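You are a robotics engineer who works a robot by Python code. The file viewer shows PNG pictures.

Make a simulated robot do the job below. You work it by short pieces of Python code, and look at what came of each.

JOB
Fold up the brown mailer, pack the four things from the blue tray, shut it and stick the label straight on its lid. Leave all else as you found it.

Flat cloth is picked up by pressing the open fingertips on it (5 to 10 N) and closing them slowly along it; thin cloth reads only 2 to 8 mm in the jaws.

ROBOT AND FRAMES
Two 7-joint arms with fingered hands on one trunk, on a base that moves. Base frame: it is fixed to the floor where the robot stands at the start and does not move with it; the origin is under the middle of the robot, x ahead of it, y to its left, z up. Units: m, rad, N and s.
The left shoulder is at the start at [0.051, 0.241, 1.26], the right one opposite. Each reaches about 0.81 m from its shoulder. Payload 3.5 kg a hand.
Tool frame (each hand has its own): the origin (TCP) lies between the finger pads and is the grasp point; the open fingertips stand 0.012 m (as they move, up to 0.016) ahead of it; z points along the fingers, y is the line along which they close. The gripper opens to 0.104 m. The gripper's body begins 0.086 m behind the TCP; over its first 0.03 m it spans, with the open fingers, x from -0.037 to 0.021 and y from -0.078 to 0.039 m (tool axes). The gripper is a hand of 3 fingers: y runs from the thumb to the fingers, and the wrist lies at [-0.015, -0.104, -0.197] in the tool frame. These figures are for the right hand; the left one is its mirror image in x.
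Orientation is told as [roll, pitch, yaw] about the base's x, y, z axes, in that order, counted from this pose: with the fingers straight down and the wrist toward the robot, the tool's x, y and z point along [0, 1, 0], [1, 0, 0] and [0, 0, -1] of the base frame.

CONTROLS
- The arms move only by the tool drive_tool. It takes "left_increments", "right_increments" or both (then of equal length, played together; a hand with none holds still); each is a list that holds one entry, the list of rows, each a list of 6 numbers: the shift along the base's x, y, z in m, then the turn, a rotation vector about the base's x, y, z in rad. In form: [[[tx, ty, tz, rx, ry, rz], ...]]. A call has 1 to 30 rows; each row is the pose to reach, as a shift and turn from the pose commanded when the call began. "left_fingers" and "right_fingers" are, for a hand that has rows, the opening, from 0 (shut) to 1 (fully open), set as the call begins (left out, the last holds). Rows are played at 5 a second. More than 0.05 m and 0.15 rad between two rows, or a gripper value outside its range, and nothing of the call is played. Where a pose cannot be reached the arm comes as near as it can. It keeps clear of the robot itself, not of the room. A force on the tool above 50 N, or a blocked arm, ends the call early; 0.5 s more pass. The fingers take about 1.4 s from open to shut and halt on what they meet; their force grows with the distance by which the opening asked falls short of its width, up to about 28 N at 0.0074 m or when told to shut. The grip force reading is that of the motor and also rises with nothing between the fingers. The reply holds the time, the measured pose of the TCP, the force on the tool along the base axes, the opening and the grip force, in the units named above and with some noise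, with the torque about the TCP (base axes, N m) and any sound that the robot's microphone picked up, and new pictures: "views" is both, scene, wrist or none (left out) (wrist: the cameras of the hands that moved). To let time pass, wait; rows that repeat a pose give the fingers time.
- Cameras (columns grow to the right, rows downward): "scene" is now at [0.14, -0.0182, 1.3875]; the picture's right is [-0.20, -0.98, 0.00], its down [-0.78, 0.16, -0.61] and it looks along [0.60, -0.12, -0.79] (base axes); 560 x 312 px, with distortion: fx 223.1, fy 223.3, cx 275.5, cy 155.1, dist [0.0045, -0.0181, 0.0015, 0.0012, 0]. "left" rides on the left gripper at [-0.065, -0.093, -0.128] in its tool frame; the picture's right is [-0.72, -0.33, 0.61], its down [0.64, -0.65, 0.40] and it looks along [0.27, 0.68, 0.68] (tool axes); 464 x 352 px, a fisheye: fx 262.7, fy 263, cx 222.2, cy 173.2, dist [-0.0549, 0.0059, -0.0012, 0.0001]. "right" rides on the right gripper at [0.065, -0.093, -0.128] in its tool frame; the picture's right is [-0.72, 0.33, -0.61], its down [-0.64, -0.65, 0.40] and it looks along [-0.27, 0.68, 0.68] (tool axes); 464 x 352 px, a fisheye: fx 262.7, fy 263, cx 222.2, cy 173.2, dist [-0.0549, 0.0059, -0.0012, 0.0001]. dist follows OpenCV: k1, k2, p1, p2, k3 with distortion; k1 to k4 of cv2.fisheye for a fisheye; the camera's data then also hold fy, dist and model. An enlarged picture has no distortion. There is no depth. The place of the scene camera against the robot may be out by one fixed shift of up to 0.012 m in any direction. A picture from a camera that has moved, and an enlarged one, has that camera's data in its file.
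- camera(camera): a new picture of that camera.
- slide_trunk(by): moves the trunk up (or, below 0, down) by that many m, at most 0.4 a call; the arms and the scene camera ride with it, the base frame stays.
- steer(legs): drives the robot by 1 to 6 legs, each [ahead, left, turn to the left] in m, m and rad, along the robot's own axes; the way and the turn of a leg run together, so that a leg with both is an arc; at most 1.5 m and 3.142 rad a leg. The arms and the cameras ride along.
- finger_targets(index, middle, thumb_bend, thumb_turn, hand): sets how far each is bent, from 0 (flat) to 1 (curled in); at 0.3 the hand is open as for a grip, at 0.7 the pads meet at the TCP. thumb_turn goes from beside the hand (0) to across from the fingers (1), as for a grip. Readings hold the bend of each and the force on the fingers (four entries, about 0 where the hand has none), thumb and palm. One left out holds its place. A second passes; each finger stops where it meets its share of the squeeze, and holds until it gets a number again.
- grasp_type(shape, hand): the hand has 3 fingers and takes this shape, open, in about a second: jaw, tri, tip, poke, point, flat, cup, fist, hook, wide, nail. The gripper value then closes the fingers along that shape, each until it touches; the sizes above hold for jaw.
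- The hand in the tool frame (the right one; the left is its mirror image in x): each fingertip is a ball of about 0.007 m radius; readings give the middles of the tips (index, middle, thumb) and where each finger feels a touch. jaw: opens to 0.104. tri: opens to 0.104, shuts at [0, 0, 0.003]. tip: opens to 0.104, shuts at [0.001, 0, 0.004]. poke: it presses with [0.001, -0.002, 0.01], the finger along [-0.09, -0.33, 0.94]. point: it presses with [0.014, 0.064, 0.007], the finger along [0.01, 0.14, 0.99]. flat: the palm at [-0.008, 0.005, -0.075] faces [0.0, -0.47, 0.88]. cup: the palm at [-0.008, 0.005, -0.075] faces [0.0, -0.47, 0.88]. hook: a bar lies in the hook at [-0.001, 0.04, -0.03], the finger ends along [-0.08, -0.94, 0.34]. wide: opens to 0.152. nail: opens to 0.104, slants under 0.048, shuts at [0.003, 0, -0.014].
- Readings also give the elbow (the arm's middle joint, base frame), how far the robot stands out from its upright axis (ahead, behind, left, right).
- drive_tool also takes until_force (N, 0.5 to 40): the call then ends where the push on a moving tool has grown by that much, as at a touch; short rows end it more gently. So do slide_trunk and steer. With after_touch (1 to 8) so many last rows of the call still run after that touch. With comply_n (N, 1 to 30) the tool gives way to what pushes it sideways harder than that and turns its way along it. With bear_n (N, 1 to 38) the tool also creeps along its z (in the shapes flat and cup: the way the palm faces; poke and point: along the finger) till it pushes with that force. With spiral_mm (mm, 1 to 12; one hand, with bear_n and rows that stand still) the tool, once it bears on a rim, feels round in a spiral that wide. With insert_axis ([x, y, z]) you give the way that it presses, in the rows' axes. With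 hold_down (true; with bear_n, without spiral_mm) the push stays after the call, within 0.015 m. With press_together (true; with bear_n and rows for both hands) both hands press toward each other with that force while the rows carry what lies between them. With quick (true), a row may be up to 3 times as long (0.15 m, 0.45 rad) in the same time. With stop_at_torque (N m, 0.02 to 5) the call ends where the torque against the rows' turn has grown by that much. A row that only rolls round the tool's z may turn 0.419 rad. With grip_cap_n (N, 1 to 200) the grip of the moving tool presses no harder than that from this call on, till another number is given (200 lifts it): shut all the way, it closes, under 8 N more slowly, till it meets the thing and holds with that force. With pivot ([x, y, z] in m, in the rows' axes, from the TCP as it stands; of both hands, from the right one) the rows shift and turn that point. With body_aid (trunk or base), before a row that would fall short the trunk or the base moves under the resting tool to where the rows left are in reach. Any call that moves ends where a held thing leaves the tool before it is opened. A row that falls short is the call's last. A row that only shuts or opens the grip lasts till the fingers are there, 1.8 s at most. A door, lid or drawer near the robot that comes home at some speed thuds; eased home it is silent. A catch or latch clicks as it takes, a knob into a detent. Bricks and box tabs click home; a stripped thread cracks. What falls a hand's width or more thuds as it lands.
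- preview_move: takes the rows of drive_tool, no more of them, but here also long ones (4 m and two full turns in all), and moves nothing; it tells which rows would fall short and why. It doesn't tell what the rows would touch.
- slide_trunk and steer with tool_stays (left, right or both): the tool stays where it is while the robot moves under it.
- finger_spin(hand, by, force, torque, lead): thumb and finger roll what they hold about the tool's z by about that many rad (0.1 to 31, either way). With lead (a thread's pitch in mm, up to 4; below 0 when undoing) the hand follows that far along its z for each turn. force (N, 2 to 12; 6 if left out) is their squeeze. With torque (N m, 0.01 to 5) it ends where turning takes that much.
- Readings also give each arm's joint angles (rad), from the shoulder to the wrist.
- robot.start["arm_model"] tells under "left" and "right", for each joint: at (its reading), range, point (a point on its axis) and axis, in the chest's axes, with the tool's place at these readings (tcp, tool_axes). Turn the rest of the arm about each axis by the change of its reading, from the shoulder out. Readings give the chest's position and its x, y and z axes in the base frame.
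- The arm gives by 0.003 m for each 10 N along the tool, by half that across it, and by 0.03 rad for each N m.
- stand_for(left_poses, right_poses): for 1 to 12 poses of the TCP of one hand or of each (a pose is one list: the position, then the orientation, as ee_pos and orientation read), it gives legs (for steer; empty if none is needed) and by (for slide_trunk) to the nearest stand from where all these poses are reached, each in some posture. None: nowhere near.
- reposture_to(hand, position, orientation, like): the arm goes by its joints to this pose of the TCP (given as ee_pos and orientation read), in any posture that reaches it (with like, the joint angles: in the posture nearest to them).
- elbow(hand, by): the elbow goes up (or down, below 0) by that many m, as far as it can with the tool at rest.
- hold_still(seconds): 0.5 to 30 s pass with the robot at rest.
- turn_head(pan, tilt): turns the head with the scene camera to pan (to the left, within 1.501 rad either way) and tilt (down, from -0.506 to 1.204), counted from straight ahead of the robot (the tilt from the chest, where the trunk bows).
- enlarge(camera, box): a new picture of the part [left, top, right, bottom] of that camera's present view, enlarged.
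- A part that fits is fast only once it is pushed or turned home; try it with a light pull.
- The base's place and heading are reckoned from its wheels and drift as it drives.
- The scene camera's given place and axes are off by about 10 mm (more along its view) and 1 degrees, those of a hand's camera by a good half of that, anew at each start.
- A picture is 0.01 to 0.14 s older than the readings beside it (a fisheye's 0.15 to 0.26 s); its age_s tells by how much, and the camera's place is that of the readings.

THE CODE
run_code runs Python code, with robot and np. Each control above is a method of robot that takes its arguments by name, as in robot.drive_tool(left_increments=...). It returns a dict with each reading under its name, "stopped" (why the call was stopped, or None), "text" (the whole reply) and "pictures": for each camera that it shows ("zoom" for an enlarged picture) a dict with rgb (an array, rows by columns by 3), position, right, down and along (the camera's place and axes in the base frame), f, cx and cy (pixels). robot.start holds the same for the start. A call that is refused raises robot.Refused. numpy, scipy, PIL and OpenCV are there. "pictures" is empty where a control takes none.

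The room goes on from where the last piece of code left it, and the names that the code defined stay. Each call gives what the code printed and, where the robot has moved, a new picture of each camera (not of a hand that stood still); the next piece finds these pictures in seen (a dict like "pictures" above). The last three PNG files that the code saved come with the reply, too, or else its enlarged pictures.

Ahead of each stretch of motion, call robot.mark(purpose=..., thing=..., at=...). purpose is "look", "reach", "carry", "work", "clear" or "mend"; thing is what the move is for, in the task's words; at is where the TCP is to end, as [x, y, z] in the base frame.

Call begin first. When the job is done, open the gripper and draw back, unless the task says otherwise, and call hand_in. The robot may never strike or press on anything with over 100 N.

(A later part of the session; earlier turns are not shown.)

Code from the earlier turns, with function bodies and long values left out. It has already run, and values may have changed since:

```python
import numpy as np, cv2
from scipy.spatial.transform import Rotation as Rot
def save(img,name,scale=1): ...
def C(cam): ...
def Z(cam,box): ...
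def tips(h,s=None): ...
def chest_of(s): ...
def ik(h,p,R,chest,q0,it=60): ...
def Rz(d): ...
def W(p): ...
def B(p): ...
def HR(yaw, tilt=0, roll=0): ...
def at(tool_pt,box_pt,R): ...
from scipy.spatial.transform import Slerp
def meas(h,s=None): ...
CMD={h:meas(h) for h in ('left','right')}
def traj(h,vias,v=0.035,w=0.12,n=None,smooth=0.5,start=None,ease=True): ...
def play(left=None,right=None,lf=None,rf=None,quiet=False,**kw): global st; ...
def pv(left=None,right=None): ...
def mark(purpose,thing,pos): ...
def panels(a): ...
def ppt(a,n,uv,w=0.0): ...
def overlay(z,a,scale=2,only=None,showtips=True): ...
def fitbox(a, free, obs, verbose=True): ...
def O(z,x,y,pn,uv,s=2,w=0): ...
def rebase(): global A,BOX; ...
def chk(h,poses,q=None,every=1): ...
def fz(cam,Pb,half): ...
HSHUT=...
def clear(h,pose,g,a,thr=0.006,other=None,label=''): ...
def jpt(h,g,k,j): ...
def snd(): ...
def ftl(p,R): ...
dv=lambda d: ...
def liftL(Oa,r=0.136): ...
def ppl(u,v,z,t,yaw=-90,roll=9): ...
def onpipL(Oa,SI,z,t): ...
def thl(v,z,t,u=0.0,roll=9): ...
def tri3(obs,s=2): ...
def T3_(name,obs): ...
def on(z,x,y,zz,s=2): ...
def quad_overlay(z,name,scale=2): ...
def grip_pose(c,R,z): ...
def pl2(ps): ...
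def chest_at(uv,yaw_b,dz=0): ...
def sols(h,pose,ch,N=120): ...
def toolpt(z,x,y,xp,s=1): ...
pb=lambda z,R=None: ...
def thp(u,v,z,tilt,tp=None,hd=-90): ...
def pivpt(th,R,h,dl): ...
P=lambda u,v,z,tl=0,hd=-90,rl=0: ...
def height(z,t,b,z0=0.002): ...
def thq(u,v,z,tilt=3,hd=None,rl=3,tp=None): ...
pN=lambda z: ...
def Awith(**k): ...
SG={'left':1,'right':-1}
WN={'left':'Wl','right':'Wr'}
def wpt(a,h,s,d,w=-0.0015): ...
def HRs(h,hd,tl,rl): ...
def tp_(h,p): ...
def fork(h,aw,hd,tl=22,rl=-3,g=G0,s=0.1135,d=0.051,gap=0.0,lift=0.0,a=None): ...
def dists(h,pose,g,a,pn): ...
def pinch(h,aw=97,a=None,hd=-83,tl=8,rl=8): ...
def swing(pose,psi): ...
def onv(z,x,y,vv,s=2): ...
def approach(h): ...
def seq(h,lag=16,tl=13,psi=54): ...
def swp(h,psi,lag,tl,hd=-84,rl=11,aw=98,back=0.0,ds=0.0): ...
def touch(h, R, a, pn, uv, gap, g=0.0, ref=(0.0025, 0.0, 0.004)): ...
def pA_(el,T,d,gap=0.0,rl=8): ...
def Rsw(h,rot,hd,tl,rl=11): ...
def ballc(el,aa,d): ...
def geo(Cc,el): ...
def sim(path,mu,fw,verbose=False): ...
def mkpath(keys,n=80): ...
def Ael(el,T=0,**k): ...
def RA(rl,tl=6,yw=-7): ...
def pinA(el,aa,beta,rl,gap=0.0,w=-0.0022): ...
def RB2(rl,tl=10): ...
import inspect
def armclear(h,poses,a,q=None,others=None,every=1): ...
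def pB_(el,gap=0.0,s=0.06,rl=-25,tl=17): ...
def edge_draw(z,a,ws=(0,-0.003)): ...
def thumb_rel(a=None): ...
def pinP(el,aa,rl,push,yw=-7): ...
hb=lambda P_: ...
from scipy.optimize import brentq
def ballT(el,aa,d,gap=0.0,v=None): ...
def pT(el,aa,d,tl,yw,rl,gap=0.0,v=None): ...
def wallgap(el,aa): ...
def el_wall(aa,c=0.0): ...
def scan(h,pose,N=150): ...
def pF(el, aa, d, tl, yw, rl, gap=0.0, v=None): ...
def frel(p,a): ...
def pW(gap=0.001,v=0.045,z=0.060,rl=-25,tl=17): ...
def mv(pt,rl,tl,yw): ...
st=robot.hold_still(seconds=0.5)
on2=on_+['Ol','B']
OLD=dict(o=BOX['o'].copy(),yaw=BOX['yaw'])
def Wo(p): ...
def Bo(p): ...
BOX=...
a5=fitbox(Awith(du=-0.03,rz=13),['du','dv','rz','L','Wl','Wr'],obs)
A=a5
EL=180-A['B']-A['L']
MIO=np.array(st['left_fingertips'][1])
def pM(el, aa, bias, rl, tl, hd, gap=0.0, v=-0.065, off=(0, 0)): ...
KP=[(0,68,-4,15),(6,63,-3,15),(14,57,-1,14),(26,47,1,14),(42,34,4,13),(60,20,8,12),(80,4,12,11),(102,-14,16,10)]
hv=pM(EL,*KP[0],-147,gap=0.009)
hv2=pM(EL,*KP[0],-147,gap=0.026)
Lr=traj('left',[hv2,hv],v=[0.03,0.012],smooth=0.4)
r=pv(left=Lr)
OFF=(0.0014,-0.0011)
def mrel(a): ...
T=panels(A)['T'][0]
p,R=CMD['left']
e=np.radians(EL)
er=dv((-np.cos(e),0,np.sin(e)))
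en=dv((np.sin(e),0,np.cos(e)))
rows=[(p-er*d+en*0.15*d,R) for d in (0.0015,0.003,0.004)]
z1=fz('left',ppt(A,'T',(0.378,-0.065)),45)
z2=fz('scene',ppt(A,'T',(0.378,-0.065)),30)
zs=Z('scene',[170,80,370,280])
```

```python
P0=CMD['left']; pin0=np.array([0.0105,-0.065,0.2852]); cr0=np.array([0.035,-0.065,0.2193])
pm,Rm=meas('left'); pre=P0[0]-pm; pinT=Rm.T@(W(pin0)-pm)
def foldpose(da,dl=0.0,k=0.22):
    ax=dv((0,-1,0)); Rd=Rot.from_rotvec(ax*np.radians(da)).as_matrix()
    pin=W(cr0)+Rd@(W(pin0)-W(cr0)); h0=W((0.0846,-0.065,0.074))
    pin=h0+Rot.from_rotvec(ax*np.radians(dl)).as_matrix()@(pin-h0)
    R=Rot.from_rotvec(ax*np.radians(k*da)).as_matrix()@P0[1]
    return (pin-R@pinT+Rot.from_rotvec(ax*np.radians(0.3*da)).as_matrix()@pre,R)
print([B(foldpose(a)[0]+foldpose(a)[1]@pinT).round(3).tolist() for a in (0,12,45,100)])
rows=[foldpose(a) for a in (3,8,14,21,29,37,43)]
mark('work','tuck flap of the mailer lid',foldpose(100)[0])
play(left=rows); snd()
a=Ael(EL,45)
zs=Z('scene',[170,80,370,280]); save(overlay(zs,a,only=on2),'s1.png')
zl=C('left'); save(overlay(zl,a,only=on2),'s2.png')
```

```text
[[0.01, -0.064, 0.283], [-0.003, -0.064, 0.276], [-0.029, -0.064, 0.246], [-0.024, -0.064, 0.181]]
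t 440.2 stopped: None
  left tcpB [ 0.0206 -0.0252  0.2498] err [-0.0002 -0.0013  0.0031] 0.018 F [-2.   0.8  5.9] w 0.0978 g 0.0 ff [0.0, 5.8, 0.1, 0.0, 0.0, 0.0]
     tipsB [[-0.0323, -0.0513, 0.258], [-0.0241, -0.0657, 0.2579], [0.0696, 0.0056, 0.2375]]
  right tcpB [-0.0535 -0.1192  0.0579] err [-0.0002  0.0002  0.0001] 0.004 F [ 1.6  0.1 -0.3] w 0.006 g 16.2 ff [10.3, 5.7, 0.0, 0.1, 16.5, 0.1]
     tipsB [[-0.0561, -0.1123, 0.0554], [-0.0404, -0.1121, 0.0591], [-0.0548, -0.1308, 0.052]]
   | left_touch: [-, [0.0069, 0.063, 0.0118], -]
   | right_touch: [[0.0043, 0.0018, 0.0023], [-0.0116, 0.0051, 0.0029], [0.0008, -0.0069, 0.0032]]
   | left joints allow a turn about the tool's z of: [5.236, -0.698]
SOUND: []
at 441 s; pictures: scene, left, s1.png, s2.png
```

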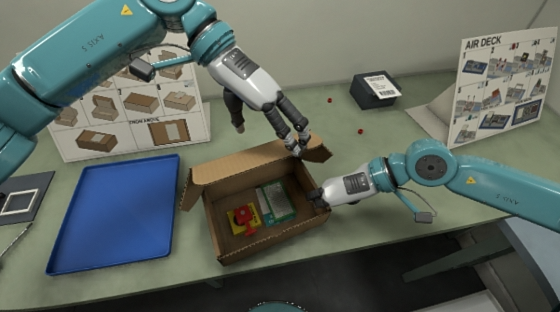

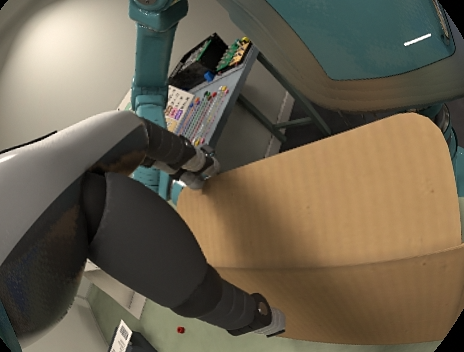

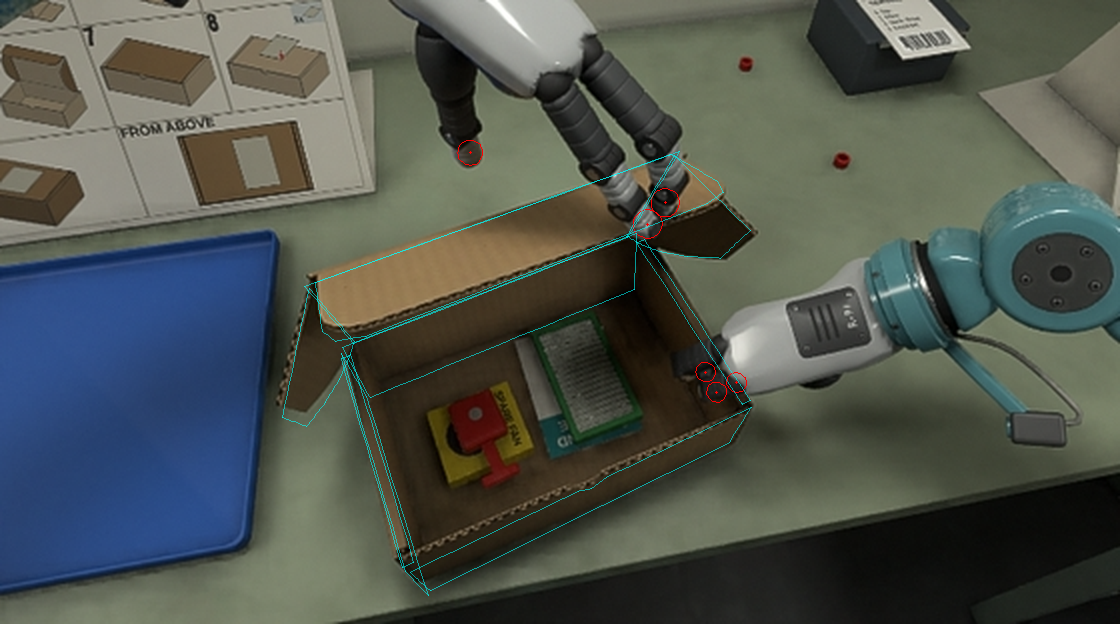

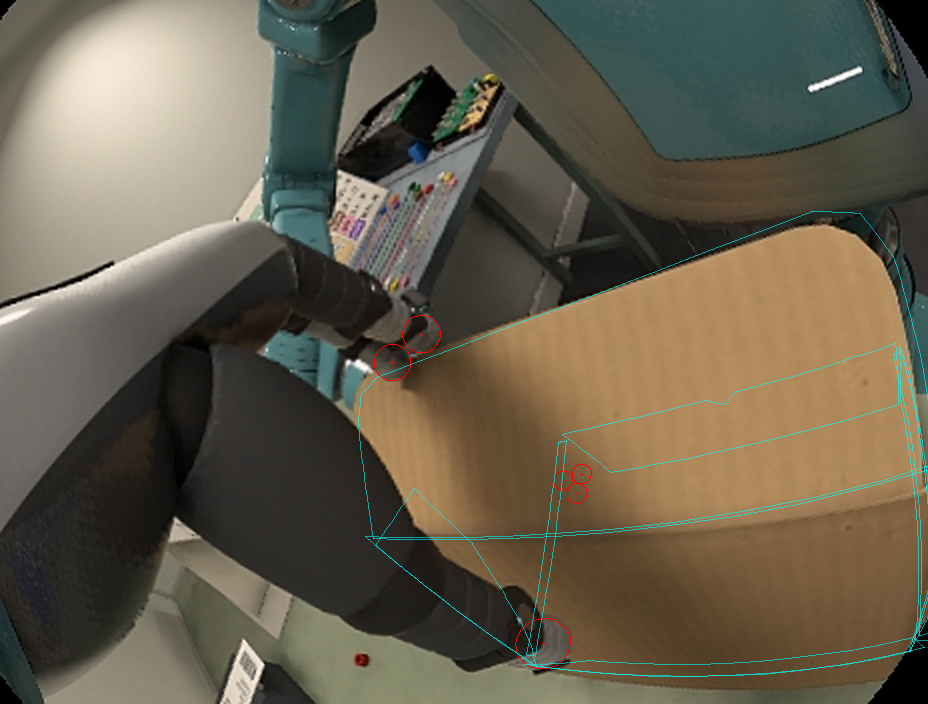

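```python
rows=[foldpose(a,dl) for a,dl in ((49,0),(58,-0.2),(68,-0.5),(78,-0.8),(88,-1),(96,-1),(100,-1))]
for p,a_ in zip(rows[3::3],(80,102)): clear('left',p,1.0,Ael(EL+1,a_),0.012,other=('right',CMD['right'],0.05))
play(left=rows+[rows[-1]]*2); snd()
a=Ael(EL+1,102)
zs=Z('scene',[170,80,370,280]); save(overlay(zs,a,only=on2),'s1.png')
zl=C('left'); save(overlay(zl,a,only=on2),'s2.png'); zr=C('right'); save(overlay(zr,a,only=on2),'s3.png')
```

```text
{'m_tip|T': -6, 'i_tip|T': -3, 'm_dist|T': -2, 'i_dist|T': -2}
 {'m_tip|T': -7, 'i_tip|T': -4, 'm_dist|T': -3, 'i_dist|T': -2, 'i_mid|T': 11}
t 445.0 stopped: None
  left tcpB [ 0.0259 -0.0246  0.1945] err [ 0.001  -0.0007  0.0022] 0.009 F [-1.4 -1.   1.9] w 0.0947 g 0.0 ff [2.7, 0.1, 0.0, 0.0, 0.0, 0.1]
     tipsB [[-0.0189, -0.0466, 0.189], [-0.0181, -0.0648, 0.1921], [0.0763, 0.0064, 0.1936]]
  right tcpB [-0.0534 -0.119   0.0579] err [-0.0001  0.0004  0.0001] 0.004 F [0.9 1.7 0.2] w 0.0061 g 16.4 ff [10.7, 6.1, 0.0, 0.0, 15.4, 0.0]
     tipsB [[-0.056, -0.1122, 0.0554], [-0.0403, -0.1119, 0.0591], [-0.0547, -0.1306, 0.052]]
   | left_mean force: [-0.92, -2.58, 2.48]
   | left_touch: [[-0.0048, 0.0489, 0.0092], -, -]
   | right_mean force: [-0.38, 1.85, 0.4]
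   | right_touch: [[0.0041, 0.0023, 0.0029], [-0.011, 0.0063, 0.0032], [0.0011, -0.0065, 0.0033]]
   | left joints allow a turn about the tool's z of: [6.283, -0.698]
SOUND: []
at 446 s; pictures: scene, left, s1.png, s2.png, s3.png
```

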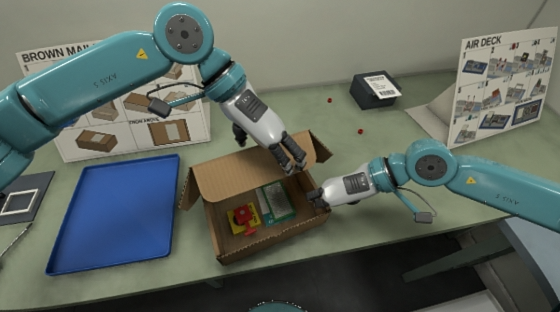

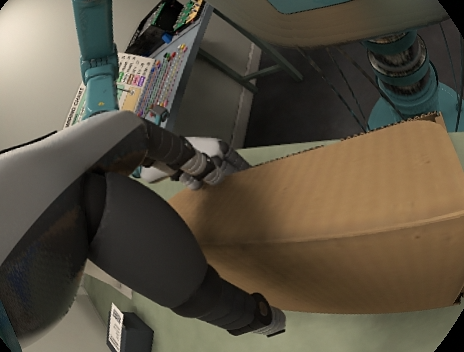

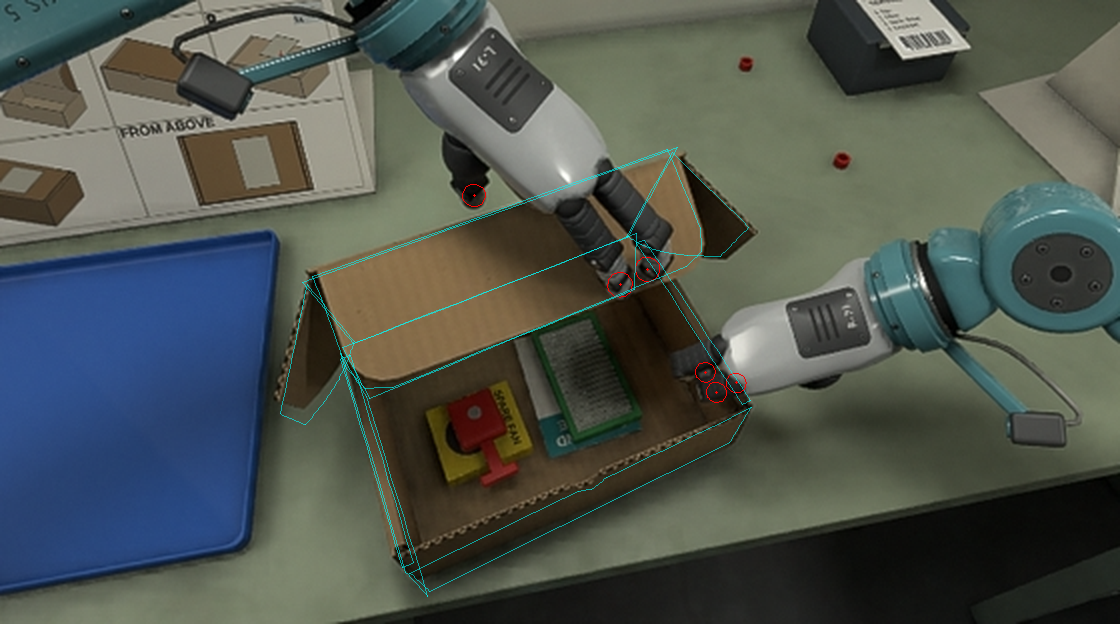

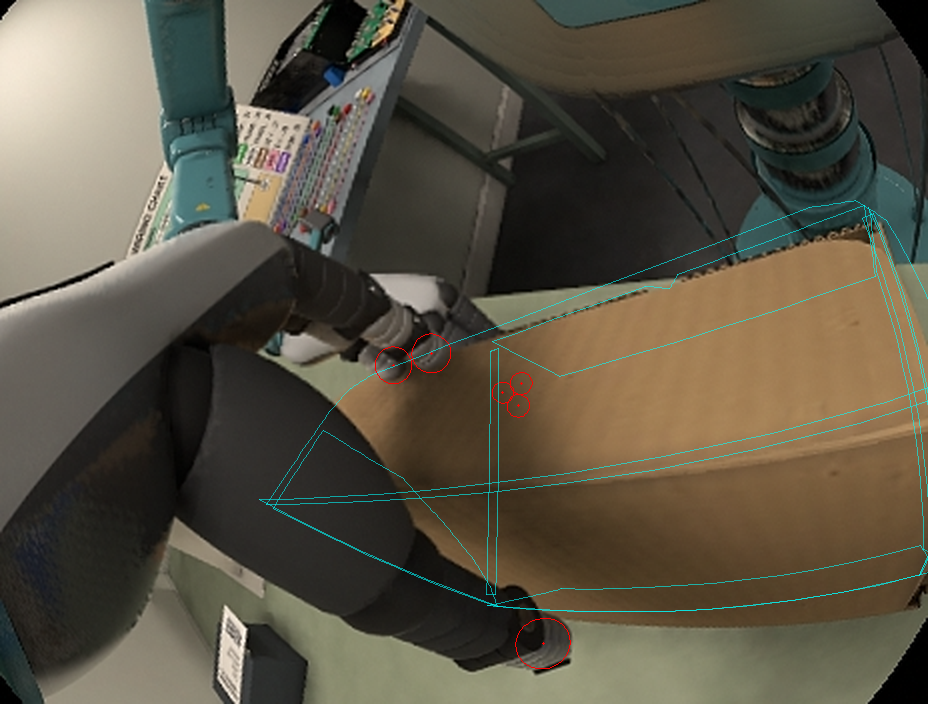

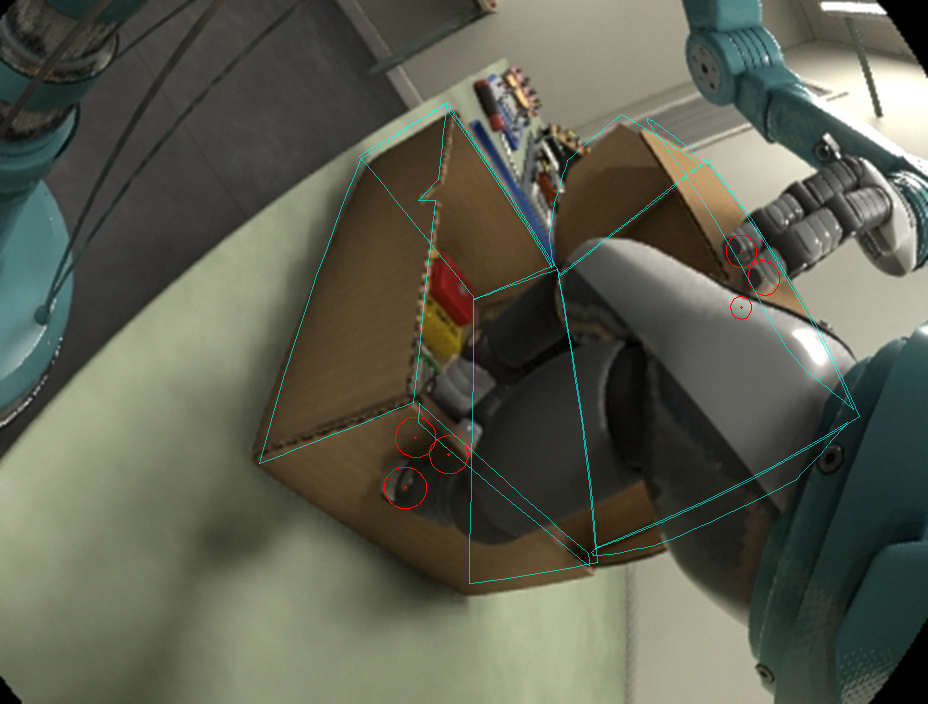

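```python
z1=Z('scene',[195,125,345,255]); save(z1['rgb'],'s1.png',2)
print(st['left_fingertips'],st['left_bend'])
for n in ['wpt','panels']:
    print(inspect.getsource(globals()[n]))
print(WN,SG)
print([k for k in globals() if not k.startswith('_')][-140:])
```

```text
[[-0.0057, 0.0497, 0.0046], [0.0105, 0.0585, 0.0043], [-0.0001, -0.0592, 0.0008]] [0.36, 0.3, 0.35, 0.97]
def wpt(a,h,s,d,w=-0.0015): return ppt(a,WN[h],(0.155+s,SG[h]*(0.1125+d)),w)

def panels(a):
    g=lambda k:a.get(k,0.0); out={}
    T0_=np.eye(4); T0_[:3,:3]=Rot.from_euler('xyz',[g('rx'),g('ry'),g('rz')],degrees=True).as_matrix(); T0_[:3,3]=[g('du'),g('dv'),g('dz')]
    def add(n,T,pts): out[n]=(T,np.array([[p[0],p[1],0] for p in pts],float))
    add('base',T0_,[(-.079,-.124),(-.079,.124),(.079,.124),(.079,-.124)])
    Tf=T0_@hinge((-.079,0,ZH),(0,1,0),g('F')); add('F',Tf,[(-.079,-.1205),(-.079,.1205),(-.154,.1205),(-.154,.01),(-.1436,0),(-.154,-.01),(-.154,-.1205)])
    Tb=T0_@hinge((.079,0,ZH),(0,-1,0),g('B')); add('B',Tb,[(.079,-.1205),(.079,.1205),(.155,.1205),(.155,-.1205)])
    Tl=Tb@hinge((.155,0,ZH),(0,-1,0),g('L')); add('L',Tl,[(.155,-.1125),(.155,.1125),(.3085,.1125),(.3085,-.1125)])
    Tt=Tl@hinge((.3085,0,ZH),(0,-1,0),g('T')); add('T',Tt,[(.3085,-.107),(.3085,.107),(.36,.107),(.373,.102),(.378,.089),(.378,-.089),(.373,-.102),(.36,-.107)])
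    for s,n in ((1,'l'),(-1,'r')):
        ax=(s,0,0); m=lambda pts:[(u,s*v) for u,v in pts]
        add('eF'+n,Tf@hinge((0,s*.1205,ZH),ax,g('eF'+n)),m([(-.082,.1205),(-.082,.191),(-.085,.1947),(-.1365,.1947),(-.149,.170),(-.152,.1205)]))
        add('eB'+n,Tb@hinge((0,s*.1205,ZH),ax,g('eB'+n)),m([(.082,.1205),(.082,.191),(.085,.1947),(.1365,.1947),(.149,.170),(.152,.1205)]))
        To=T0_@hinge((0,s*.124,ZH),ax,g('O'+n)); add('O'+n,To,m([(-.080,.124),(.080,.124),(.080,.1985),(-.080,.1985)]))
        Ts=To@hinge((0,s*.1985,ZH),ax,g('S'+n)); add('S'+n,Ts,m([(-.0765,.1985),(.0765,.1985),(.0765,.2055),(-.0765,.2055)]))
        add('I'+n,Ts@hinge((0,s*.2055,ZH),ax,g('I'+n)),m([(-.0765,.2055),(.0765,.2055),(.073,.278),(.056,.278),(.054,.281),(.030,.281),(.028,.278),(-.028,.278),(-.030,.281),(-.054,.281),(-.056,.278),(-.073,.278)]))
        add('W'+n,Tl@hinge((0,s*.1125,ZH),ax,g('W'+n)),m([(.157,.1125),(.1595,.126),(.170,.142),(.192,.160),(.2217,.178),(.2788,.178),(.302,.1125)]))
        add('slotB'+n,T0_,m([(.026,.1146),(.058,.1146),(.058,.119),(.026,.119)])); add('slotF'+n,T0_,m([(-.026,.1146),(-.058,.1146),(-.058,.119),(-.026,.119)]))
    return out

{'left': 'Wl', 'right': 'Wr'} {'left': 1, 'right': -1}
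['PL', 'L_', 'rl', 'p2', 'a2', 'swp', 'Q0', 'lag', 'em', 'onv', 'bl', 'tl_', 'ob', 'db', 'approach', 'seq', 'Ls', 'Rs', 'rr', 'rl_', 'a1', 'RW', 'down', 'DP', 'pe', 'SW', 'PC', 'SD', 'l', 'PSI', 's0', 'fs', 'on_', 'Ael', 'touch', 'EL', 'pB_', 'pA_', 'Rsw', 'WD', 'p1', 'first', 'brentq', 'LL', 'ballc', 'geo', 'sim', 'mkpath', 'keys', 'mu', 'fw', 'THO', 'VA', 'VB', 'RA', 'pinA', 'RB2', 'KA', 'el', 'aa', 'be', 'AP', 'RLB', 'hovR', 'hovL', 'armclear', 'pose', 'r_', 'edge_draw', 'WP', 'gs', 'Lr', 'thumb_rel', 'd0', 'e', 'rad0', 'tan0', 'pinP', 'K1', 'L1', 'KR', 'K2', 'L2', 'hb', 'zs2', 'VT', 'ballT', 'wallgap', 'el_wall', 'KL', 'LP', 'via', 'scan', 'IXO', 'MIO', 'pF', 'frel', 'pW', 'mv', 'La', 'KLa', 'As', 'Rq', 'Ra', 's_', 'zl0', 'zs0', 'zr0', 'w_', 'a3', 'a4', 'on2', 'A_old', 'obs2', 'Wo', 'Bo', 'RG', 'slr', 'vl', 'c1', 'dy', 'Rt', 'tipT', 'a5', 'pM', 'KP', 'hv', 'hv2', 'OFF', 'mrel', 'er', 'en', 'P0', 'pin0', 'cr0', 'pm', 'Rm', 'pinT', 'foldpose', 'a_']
at 448 s; pictures: s1.png
```

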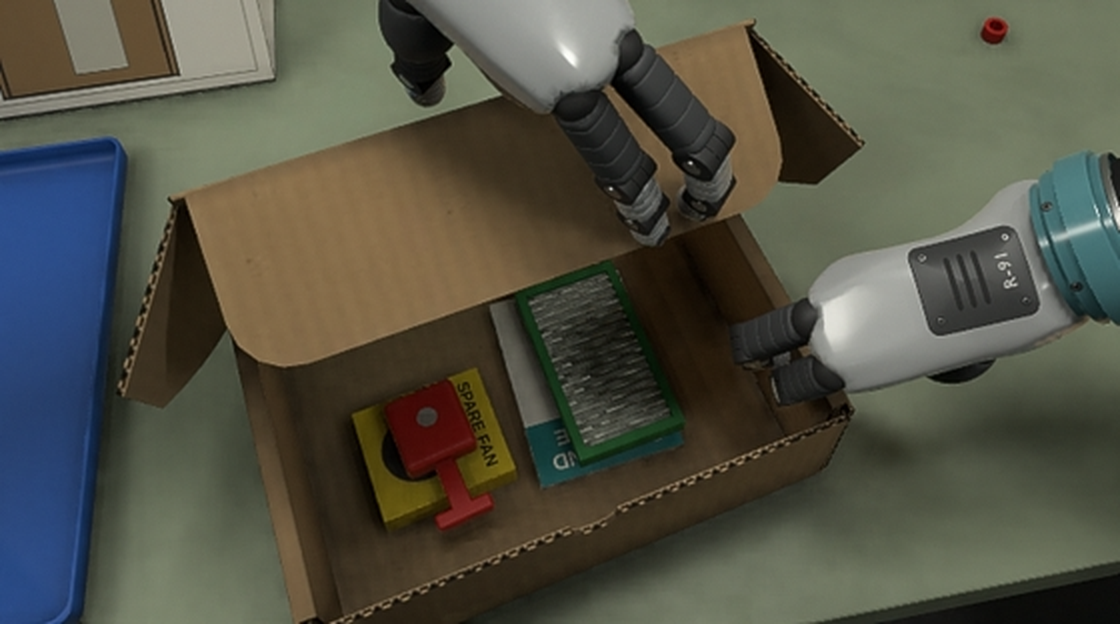

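```python
w_=-0.003
obs=[O(z1,171,199,'L',(0.3085,0.1125),w=w_),O(z1,754,20,'L',(0.3085,-0.1125),w=w_),O(z1,287,366,'T',(0.378,0.089),w=w_),O(z1,745,212,'T',(0.378,-0.089),w=w_),O(z1,783,165,'T',(0.36,-0.107),w=w_),O(z1,226,328,'T',(0.36,0.107),w=w_),
O(z1,120,395,'Wl',(0.2788,0.178),w=-0.0015),O(z1,862,145,'Wr',(0.2788,-0.178),w=-0.0015),O(z1,165,407,'Wl',(0.2217,0.178)),O(z1,818,184,'Wr',(0.2217,-0.178)),O(z1,845,408,'F',(-0.154,-0.1205)),O(z1,567,526,'F',(-0.154,0.01)),
O(zr,451,113,'F',(-0.154,0.1205)),O(zr,254,459,'F',(-0.079,-0.1245),w=-0.003),O(zl,868,226,'F',(-0.154,0.1205))]
a6=fitbox(Awith(T=105),['du','dv','rz','L','T','Wl','Wr'],obs); print('el',180-a6['B']-a6['L'])
save(overlay(z1,a6,only=on2),'s1.png')
Tt=panels(a6)['T'][0]; print(((B(tips('left'))-Tt[:3,3])@Tt[:3,:3]-[0.3085,0,-0.003]).round(4))
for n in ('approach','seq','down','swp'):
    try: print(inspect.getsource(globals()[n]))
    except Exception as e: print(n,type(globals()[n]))
```

```text
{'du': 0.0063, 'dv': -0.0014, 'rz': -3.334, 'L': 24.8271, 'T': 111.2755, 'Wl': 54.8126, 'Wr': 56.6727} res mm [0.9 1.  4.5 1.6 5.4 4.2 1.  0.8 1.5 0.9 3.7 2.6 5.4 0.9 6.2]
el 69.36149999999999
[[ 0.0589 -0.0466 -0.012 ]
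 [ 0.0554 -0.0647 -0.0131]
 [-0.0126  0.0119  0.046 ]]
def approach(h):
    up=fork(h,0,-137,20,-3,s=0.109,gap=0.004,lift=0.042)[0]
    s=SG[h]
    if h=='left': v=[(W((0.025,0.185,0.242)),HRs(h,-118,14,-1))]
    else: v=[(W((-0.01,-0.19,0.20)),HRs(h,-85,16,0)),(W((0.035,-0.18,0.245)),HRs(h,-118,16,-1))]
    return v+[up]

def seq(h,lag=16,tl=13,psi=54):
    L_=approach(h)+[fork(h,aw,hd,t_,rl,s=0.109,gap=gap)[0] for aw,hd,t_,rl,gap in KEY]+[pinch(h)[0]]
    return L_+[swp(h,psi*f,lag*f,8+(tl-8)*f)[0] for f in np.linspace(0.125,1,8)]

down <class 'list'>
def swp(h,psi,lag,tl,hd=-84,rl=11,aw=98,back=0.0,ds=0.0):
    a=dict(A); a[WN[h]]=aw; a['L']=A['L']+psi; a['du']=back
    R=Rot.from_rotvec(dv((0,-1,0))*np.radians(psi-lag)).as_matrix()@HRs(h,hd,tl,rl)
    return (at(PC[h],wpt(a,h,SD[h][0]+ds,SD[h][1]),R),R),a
at 448 s; pictures: s1.png
```

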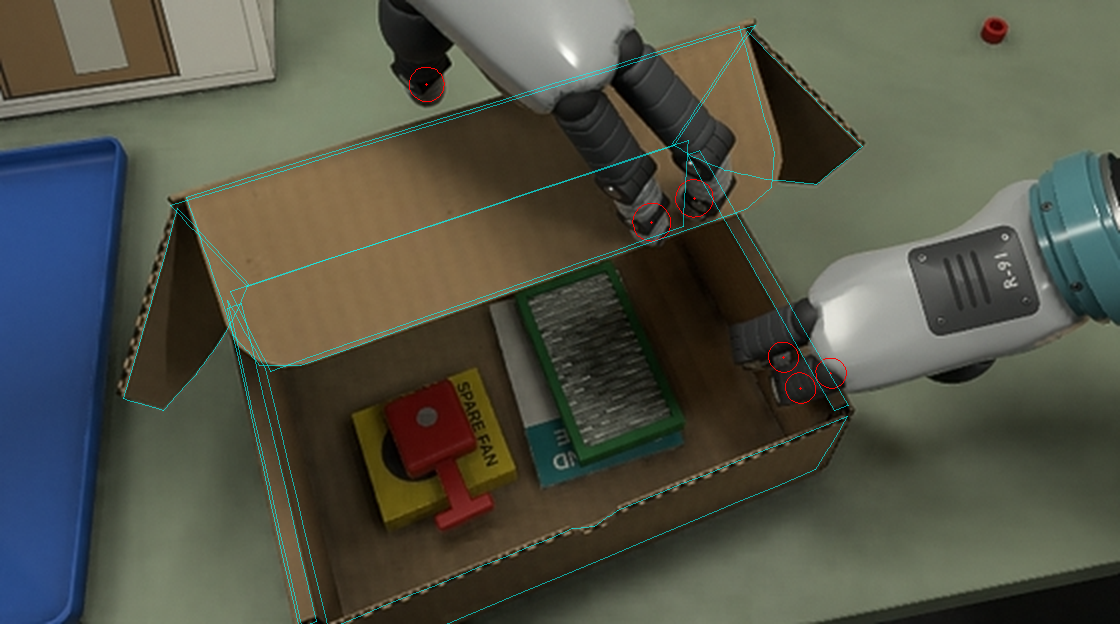

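```python
A=dict(a6); rebase(); EL=180-A['B']-A['L']; print('box in old frame',Bo(BOX['o']).round(4),BOX['yaw']-OLD['yaw'])
NOW=dict(BOX); TGT=dict(o=Wo((0.005,-0.005,0)),yaw=OLD['yaw']); BOX=dict(TGT)
IXR=np.array([0.0062,0.0585,0.003]); MIR=np.array([-0.0108,0.059,0.0042]); THR=np.array([0,-0.059,0.0022])
def Rv(rl): return Rot.from_rotvec(dv((0,-1,0))*np.radians(rl)).as_matrix()
def strad(el,Wg,hd,tl,rl,s=0.115,d=0.04,T=52,gap=0.0):
    a=Ael(el,T,Wr=Wg,Wl=Wg); R=Rv(rl)@HR(hd,tl,0)
    return (at(THR,wpt(a,'right',s,d,-0.003-0.0068-gap),R),R),a
def lidrel(p,a):
    T=panels(a)['L'][0]; return np.array([((B(p[0]+p[1]@x)-T[:3,3])@T[:3,:3])-[0.155,0,-0.003] for x in (IXR,MIR)])
import io,contextlib
def qclear(*a,**k):
    with contextlib.redirect_stdout(io.StringIO()): return clear(*a,**k)
q0=np.array(st['right_joint angles']); ch=chest_of(st)
for rl in (-30,-20,-10):
  for tl in (0,10,20,30):
    f=lambda hd:lidrel(*strad(70,93,hd,tl,rl))[:,2].max()+0.008
    try: hd=brentq(f,20,89)
    except Exception as e: print(rl,tl,'none'); continue
    p,a=strad(70,93,hd,tl,rl); p2,a2_=strad(70,56,hd,tl,rl); p3,a3_=strad(32,93,hd,tl,rl+38)
    c={**qclear('right',p2,1.0,a2_,0.010),**qclear('right',p,1.0,a,0.010)}; c={k:v for k,v in c.items() if not k.startswith(('t_tip|W','i_tip|L','m_tip|L'))}
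    q,e,pts=ik('right',p[0],p[1],ch,q0,200); q3,e3,pts3=ik('right',p3[0],p3[1],ch,q,200)
    print(rl,tl,'hd %.0f'%hd,lidrel(p,a).round(3).tolist(),c); print('      ','%.4f'%e,q.round(2),B(pts[3]).round(2),'| %.4f'%e3,q3.round(2),B(pts3[3]).round(2))
BOX=dict(NOW)
```

```text
box in old frame [-0.0241  0.0034  0.    ] 11.5335
-30 0 hd 45 [[0.054, -0.032, -0.008], [0.044, -0.043, -0.015]] {'t_mid|L': -11, 't_mid|Wr': -11, 't_dist|Wr': -7, 'i_dist|L': 3, 't_prox|L': -3, 't_mid|T': -3, 't_prox|T': -2, 't_prox|Wr': 0}
       0.0294 [ 0.79  0.19 -0.24  1.62 -2.23  2.01  3.  ] [-0.13 -0.24  0.19] | 0.0000 [ 0.26  0.29 -0.27  2.35 -2.64  1.61  2.93] [-0.27 -0.27  0.12]
-30 10 hd 59 [[0.086, -0.016, -0.008], [0.074, -0.025, -0.017]] {'t_mid|Wr': -10, 't_dist|Wr': -4, 't_mid|L': -11, 'i_dist|L': 3, 't_prox|L': -6, 't_mid|T': -5, 't_prox|T': -3, 't_prox|Wr': -1}
       0.0000 [ 0.75  0.21 -0.17  1.74 -2.05  1.98  3.  ] [-0.14 -0.25  0.18] | 0.0000 [ 0.17  0.31 -0.14  2.36 -2.34  1.47  2.64] [-0.3  -0.28  0.12]
-30 20 hd 71 [[0.117, -0.012, -0.008], [0.104, -0.017, -0.018]] {'t_dist|Wr': -1, 't_mid|L': -1, 'i_dist|L': 3, 't_prox|L': 2, 'i_mid|L': 9, 't_mid|T': 4, 't_prox|T': 6, 't_mid|Wr': -2, 't_prox|Wr': 5}
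       0.0000 [ 0.91  0.72 -0.68  1.74 -1.39  1.33  2.88] [-0.15 -0.38  0.25] | 0.0000 [ 0.38  1.   -0.59  2.29 -1.88  0.72  2.66] [-0.27 -0.44  0.24]
-30 30 hd 82 [[0.146, -0.017, -0.008], [0.132, -0.018, -0.018]] {'t_dist|Wr': 0, 't_mid|L': 9, 'i_dist|L': 3, 'i_mid|L': 9, 'i_tip|T': 6, 'i_dist|T': 5, 'i_mid|T': 9, 't_mid|Wr': 4}
       0.0000 [ 0.84  0.76 -0.65  1.67 -1.13  1.26  2.6 ] [-0.17 -0.39  0.24] | 0.0000 [ 0.3   0.98 -0.48  2.17 -1.34  0.77  2.06] [-0.28 -0.44  0.23]
-20 0 hd 53 [[0.072, -0.022, -0.008], [0.062, -0.031, -0.018]] {'t_mid|L': -11, 't_prox|L': -7, 't_mid|Wr': -11, 't_dist|Wr': -7, 'i_dist|L': 3, 'i_mid|L': 9, 't_mid|T': -11, 't_prox|T': -8, 't_prox|Wr': 1}
       0.0057 [ 0.76  0.21 -0.25  1.82 -2.22  2.01  3.  ] [-0.14 -0.24  0.18] | 0.0000 [ 0.17  0.36 -0.3   2.43 -2.64  1.44  2.8 ] [-0.3  -0.29  0.12]
-20 10 hd 62 [[0.099, -0.014, -0.008], [0.088, -0.021, -0.019]] {'t_mid|Wr': -7, 't_dist|Wr': -4, 't_mid|L': -6, 'i_dist|L': 2, 't_prox|L': -2, 'i_mid|L': 7, 't_mid|T': -5, 't_prox|T': -3, 't_prox|Wr': 5}
       0.0000 [ 0.75  0.42 -0.34  1.88 -1.9   1.73  3.  ] [-0.15 -0.31  0.19] | 0.0000 [ 0.11  0.56 -0.27  2.43 -2.36  1.15  2.67] [-0.31 -0.35  0.14]
-20 20 hd 70 [[0.124, -0.013, -0.008], [0.113, -0.018, -0.02]] {'t_mid|Wr': -1, 't_dist|Wr': -1, 't_mid|L': 3, 'i_dist|L': 2, 't_prox|L': 6, 'i_mid|L': 6, 't_mid|T': 4, 't_prox|T': 6, 'i_mid|T': 10}
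       0.0001 [ 0.85  0.78 -0.65  1.89 -1.48  1.23  2.86] [-0.17 -0.39  0.25] | 0.0000 [ 0.25  1.03 -0.56  2.37 -2.06  0.58  2.64] [-0.29 -0.44  0.24]
-20 30 hd 77 [[0.149, -0.018, -0.008], [0.137, -0.021, -0.02]] {'t_dist|Wr': 0, 'i_dist|L': 2, 'i_mid|L': 8, 'i_tip|T': 4, 'i_dist|T': 3, 'i_mid|T': 8, 't_mid|Wr': 4}
       0.0000 [ 0.77  0.83 -0.6   1.85 -1.24  1.12  2.6 ] [-0.19 -0.4   0.25] | 0.0001 [ 0.14  1.03 -0.43  2.27 -1.42  0.56  1.95] [-0.3  -0.44  0.24]
-10 0 hd 57 [[0.085, -0.017, -0.008], [0.077, -0.025, -0.02]] {'t_mid|L': -2, 't_prox|L': 0, 't_mid|Wr': -10, 't_dist|Wr': -7, 'i_dist|L': 2, 'i_mid|L': 5, 't_mid|T': -11, 't_prox|T': -8, 't_prox|Wr': 8}
       0.0000 [ 0.73  0.3  -0.31  1.97 -2.17  1.89  2.99] [-0.15 -0.27  0.18] | 0.0000 [ 0.07  0.47 -0.36  2.5  -2.71  1.22  2.74] [-0.32 -0.32  0.13]
-10 10 hd 63 [[0.109, -0.013, -0.008], [0.1, -0.02, -0.021]] {'t_mid|Wr': -5, 't_dist|Wr': -4, 't_mid|L': 3, 'i_dist|L': 2, 'i_prox|L': 9, 't_prox|L': 7, 'i_mid|L': 4, 't_mid|T': -5, 't_prox|T': -4, 'i_prox|T': 9, 'i_mid|T': 9}
       0.0000 [ 0.77  0.62 -0.49  2.02 -1.85  1.46  3.  ] [-0.16 -0.36  0.22] | 0.0000 [ 0.07  0.79 -0.42  2.48 -2.54  0.82  2.78] [-0.32 -0.4   0.18]
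-10 20 hd 68 [[0.132, -0.014, -0.008], [0.123, -0.019, -0.021]] {'t_mid|Wr': 0, 't_dist|Wr': -1, 't_mid|L': 10, 'i_dist|L': 1, 'i_mid|L': 2, 't_mid|T': 4, 'i_dist|T': 6, 't_prox|T': 5, 'i_mid|T': 4}
       0.0000 [ 0.78  0.84 -0.61  2.03 -1.6   1.12  2.85] [-0.18 -0.4   0.25] | 0.0000 [ 0.09  1.04 -0.51  2.42 -2.3   0.42  2.65] [-0.31 -0.45  0.24]
-10 30 hd 73 [[0.153, -0.019, -0.008], [0.144, -0.024, -0.022]] {'t_dist|Wr': 0, 'i_dist|L': 1, 'i_mid|L': 10, 'i_tip|T': 2, 'i_dist|T': 2, 'i_mid|T': 9, 't_mid|Wr': 4}
       0.0001 [ 0.68  0.91 -0.56  2.01 -1.37  0.96  2.61] [-0.21 -0.42  0.25] | 0.0000 [-0.01  1.06 -0.41  2.32 -1.4   0.34  1.72] [-0.33 -0.45  0.24]
at 448 s; pictures: none, as the robot has not moved
```

```python
print(HSHUT)
p,R=CMD['left']; pb=B(p)
rows=[(W(pb+d),Rv(-k)@R) for d,k in (((-0.004,0,0.008),1),((-0.011,0,0.024),3),((-0.014,0,0.044),5),((-0.012,0.004,0.068),7),((-0.008,0.015,0.090),8))]
for q_,T_ in zip(rows,(100,85,68,52,52)): clear('left',q_,1.0,Awith(T=T_),0.012)
mark('clear','tuck flap of the mailer lid',rows[-1][0])
play(left=rows,lf=1.0)
print(st['left_fingertips'],st['left_bend'])
z1=Z('scene',[185,105,355,265]); save(overlay(z1,Awith(T=52),only=on2),'s1.png')
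zr=C('right'); save(overlay(zr,Awith(T=52),only=on2),'s3.png')
```

```text
{'i': [(-0.012, 0.026, -0.079), (-0.009, 0.023, -0.034), (-0.007, 0.015, -0.011), (-0.006, 0.007, 0.004)], 'm': [(0.015, 0.026, -0.079), (0.013, 0.037, -0.026), (0.0115, 0.021, -0.004), (0.011, 0.007, 0.004)], 't': [(-0.006, -0.04, -0.092), (-0.003, -0.029, -0.051), (0, -0.016, -0.017), (0, -0.008, 0.003)]}
 {'m_tip|T': 3, 'i_tip|T': 7, 'm_dist|T': 7, 'i_dist|T': 9}
 {'m_tip|T': 6, 'i_tip|T': 8, 'm_dist|T': 10, 'i_dist|T': 11}
 {'m_tip|T': 9, 'i_tip|T': 10}
 {}
 {}
t 449.4 stopped: None
  left tcpB [ 0.0108 -0.0081  0.2826] err [-0.0011 -0.0017  0.0003] 0.005 F [ 0.9  0.8 -0.2] w 0.0963 g 0.1 ff [0.2, 0.0, 0.0, 0.1, 0.0, 0.0]
     tipsB [[-0.0404, -0.0378, 0.2856], [-0.0307, -0.0509, 0.2857], [0.0586, 0.0259, 0.2754]]
  right tcpB [-0.0529 -0.1212  0.0581] err [-0.0002  0.0001  0.0003] 0.003 F [0.1 0.4 0.9] w 0.0047 g 16.1 ff [9.2, 6.4, 0.0, 0.1, 15.0, 0.1]
     tipsB [[-0.0561, -0.1121, 0.0536], [-0.0403, -0.1133, 0.0593], [-0.0544, -0.1311, 0.0531]]
   | right_touch: [[0.0052, 0.0035, 0.0028], [-0.0124, 0.0058, 0.0034], [0.0021, -0.0068, 0.0032]]
   | left joints allow a turn about the tool's z of: [5.236, -0.698]
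[[-0.0057, 0.0589, 0.0029], [0.0105, 0.0585, 0.0043], [-0.0001, -0.0592, 0.0008]] [0.3, 0.3, 0.35, 0.97]
at 450 s; pictures: scene, left, s1.png, s3.png
```

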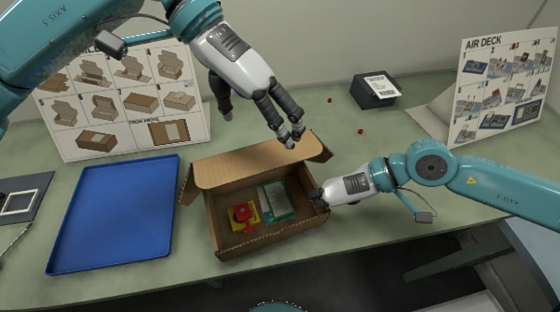

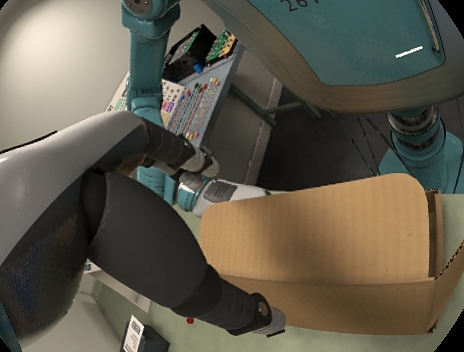

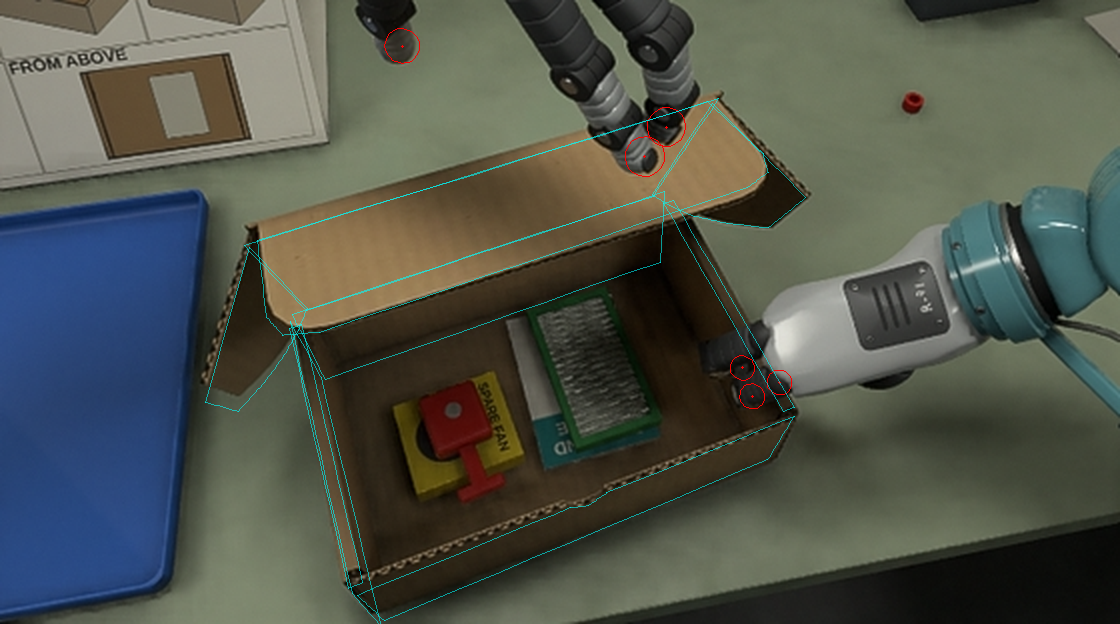

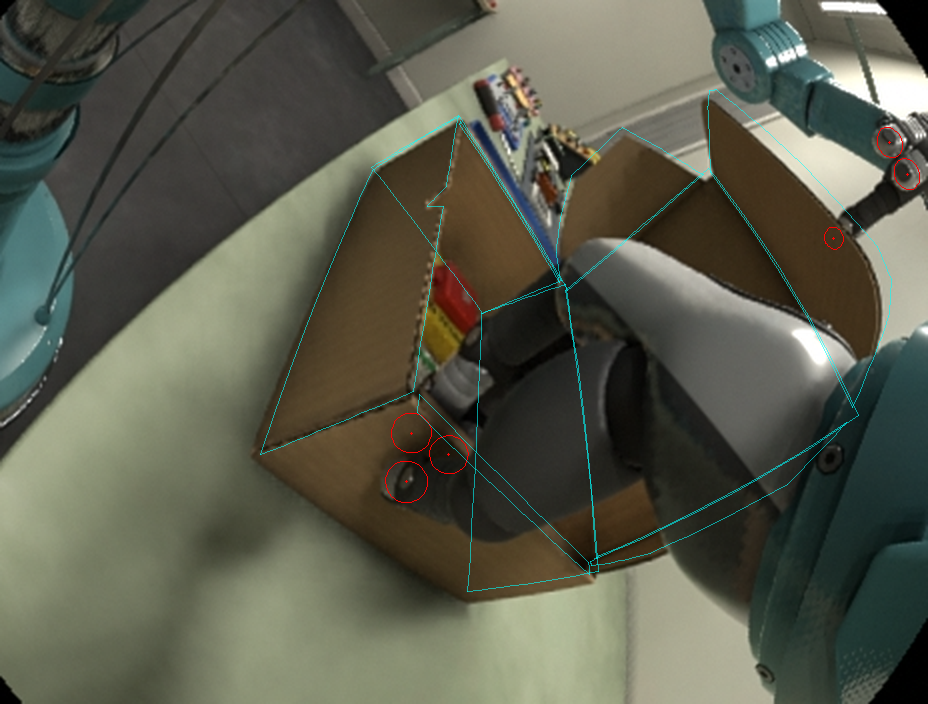

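```python
A['T']=58; NOW=dict(BOX); BOX=dict(TGT)
def wpush(h,el,Wg,hd=-102,tl=45,rl=0,s=0.108,d=0.042,gap=0.0015):
    a=Ael(el,58,Wl=Wg,Wr=Wg); R=Rv(rl)@HRs(h,hd,tl,0)
    return touch(h,R,a,WN[h],(0.155+s,SG[h]*(0.1125+d)),gap),a
for h in ('left','right'):
    ps=[]
    for el,Wg,rl,hd in ((70,56,0,-108),(70,95,0,-100),(48,95,12,-100)):
        p,a=wpush(h,el,Wg,hd=hd,rl=rl); ps.append(p); clear(h,p,0.0,a,0.015,label=f'{h} {el} {Wg} {B(p[0]).round(3)}')
    chk(h,ps)
hvL=wpush('left',70,56,hd=-108,gap=0.022)[0]
Rl=CMD['left'][1]; sl=Slerp([0,1],Rot.from_matrix([Rl,hvL[1]]))
Lr=traj('left',[(W((0.0,0.12,0.285)),sl(0.45).as_matrix()),(W((0.02,0.185,0.225)),sl(0.85).as_matrix()),hvL],v=[0.04,0.035,0.025])
G0=CMD['right']; tt=[0.08,0.25,0.45,0.65,0.83,0.95,1.0]
Rr=[G0]*2+[(G0[0]+dv((0.004,0,0))*t,Rz(-13*t)@G0[1]) for t in tt]
for i,p in enumerate(Lr): clear('left',p,max(0,1-i/7),A,0.02,label=f'L{i}')
r=pv(left=Lr,right=Rr)
if 'every row' in r['text']:
    mark('mend','brown mailer',Rr[-1][0])
    play(left=Lr,right=Rr,lf=0.0); snd()
    zs=Z('scene',[170,100,370,270]); save(overlay(zs,A,only=on2),'s1.png')
    zr=C('right'); save(overlay(zr,A,only=on2+['Or']),'s2.png')
    zl=C('left'); save(overlay(zl,A,only=on2+['Or']),'s3.png')
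```

```text
left 70 56 [0.022 0.153 0.17 ] {'i_tip|Wl': 1, 'i_dist|Wl': 3, 'm_dist|Wl': 5, 'm_tip|Wl': 6, 'm_mid|Wl': 7, 't_tip|Wl': 12, 'i_mid|Wl': 13}
left 70 95 [0.005 0.134 0.164] {'m_dist|Wl': 2, 'm_mid|Wl': 2, 'm_tip|Wl': 6, 'i_tip|Wl': 11, 'i_dist|Wl': 12, 'm_mid|L': 13, 'm_mid|T': 13}
left 48 95 [-0.023  0.134  0.128] {'m_dist|Wl': 1, 'm_mid|Wl': 2, 'm_tip|Wl': 7, 'm_mid|L': 8, 'i_tip|Wl': 11, 'i_dist|Wl': 12, 'm_mid|T': 13, 'm_prox|Wl': 14}
0 0.0001 [ 0.96  0.69 -0.94  1.4  -0.7   1.38  1.6 ] elb [-0.15  0.47  0.25] wr [0.102 0.351 0.236] cam [0.008 0.321 0.195]
1 0.0000 [ 0.85  0.78 -0.92  1.63 -0.72  1.12  1.65] elb [-0.18  0.49  0.24] wr [0.056 0.342 0.229] cam [-0.032  0.299  0.189]
2 0.0001 [ 0.7   0.84 -0.89  1.76 -0.79  1.03  1.42] elb [-0.21  0.5   0.23] wr [0.014 0.342 0.203] cam [-0.064  0.3    0.144]
right 70 56 [ 0.022 -0.153  0.17 ] {'i_tip|Wr': 1, 'i_dist|Wr': 3, 'm_dist|Wr': 5, 'm_tip|Wr': 6, 'm_mid|Wr': 7, 't_tip|Wr': 12, 'i_mid|Wr': 13}
right 70 95 [ 0.005 -0.134  0.164] {'m_dist|Wr': 1, 'm_mid|Wr': 2, 'm_tip|Wr': 6, 'i_tip|Wr': 11, 'i_dist|Wr': 12, 'm_mid|L': 13, 'm_mid|T': 13}
right 48 95 [-0.023 -0.134  0.128] {'m_dist|Wr': 2, 'm_mid|Wr': 2, 'm_tip|Wr': 7, 'm_mid|L': 8, 'i_tip|Wr': 11, 'i_dist|Wr': 12, 'm_mid|T': 13, 'm_prox|Wr': 14}
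0 0.0000 [ 0.8   0.78 -0.61  1.31 -0.77  1.66  1.6 ] elb [-0.17 -0.39  0.24] wr [ 0.102 -0.351  0.236] cam [ 0.008 -0.321  0.195]
1 0.0001 [ 0.62  0.87 -0.55  1.55 -0.75  1.41  1.64] elb [-0.21 -0.41  0.23] wr [ 0.056 -0.342  0.229] cam [-0.032 -0.299  0.189]
2 0.0001 [ 0.43  0.93 -0.48  1.68 -0.79  1.33  1.38] elb [-0.25 -0.42  0.23] wr [ 0.014 -0.342  0.203] cam [-0.064 -0.3    0.144]
L0 {}
L1 {}
L2 {}
L3 {}
L4 {}
L5 {}
L6 {}
L7 {}
L8 {}
PREVIEW 9 rows: every row is in reach
left fingertips at the last pose, as now bent (base frame): [[0.623, 0.25, 1.015], [0.64, 0.248, 1.015], [0.632, 0.334, 0.933]]
right fingertips at the last pose, as now bent (base frame): [[0.621, -0.003, 0.856], [0.638, 0.001, 0.862], [0.629, -0.02, 0.855]]
t 454.3 stopped: None
  left tcpB [0.0331 0.1697 0.1731] err [ 0.0005 -0.     -0.0008] 0.005 F [-0.7  0.5 -0.1] w 0.0368 g 0.1 ff [0.1, 0.0, 0.0, 0.0, 0.0, 0.0]
     tipsB [[0.023, 0.1543, 0.1862], [0.0369, 0.1461, 0.1884], [0.0376, 0.1845, 0.152]]
  right tcpB [-0.0507 -0.1217  0.0588] err [ 0.0016 -0.0007  0.001 ] 0.003 F [0.5 1.  0.9] w 0.0048 g 16.0 ff [8.1, 7.2, 0.1, 0.0, 15.2, 0.1]
     tipsB [[-0.0545, -0.113, 0.054], [-0.037, -0.113, 0.0602], [-0.052, -0.1321, 0.0535]]
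   | right_touch: [[0.0061, 0.0017, 0.0025], [-0.0118, 0.0067, 0.0027], [0.0012, -0.0064, 0.004]]
   | left joints allow a turn about the tool's z of: [4.712, -1.222]
   | right joints allow a turn about the tool's z of: [1.047, -4.363]
SOUND: []
at 455 s; pictures: scene, right, left, s1.png, s2.png, s3.png
```

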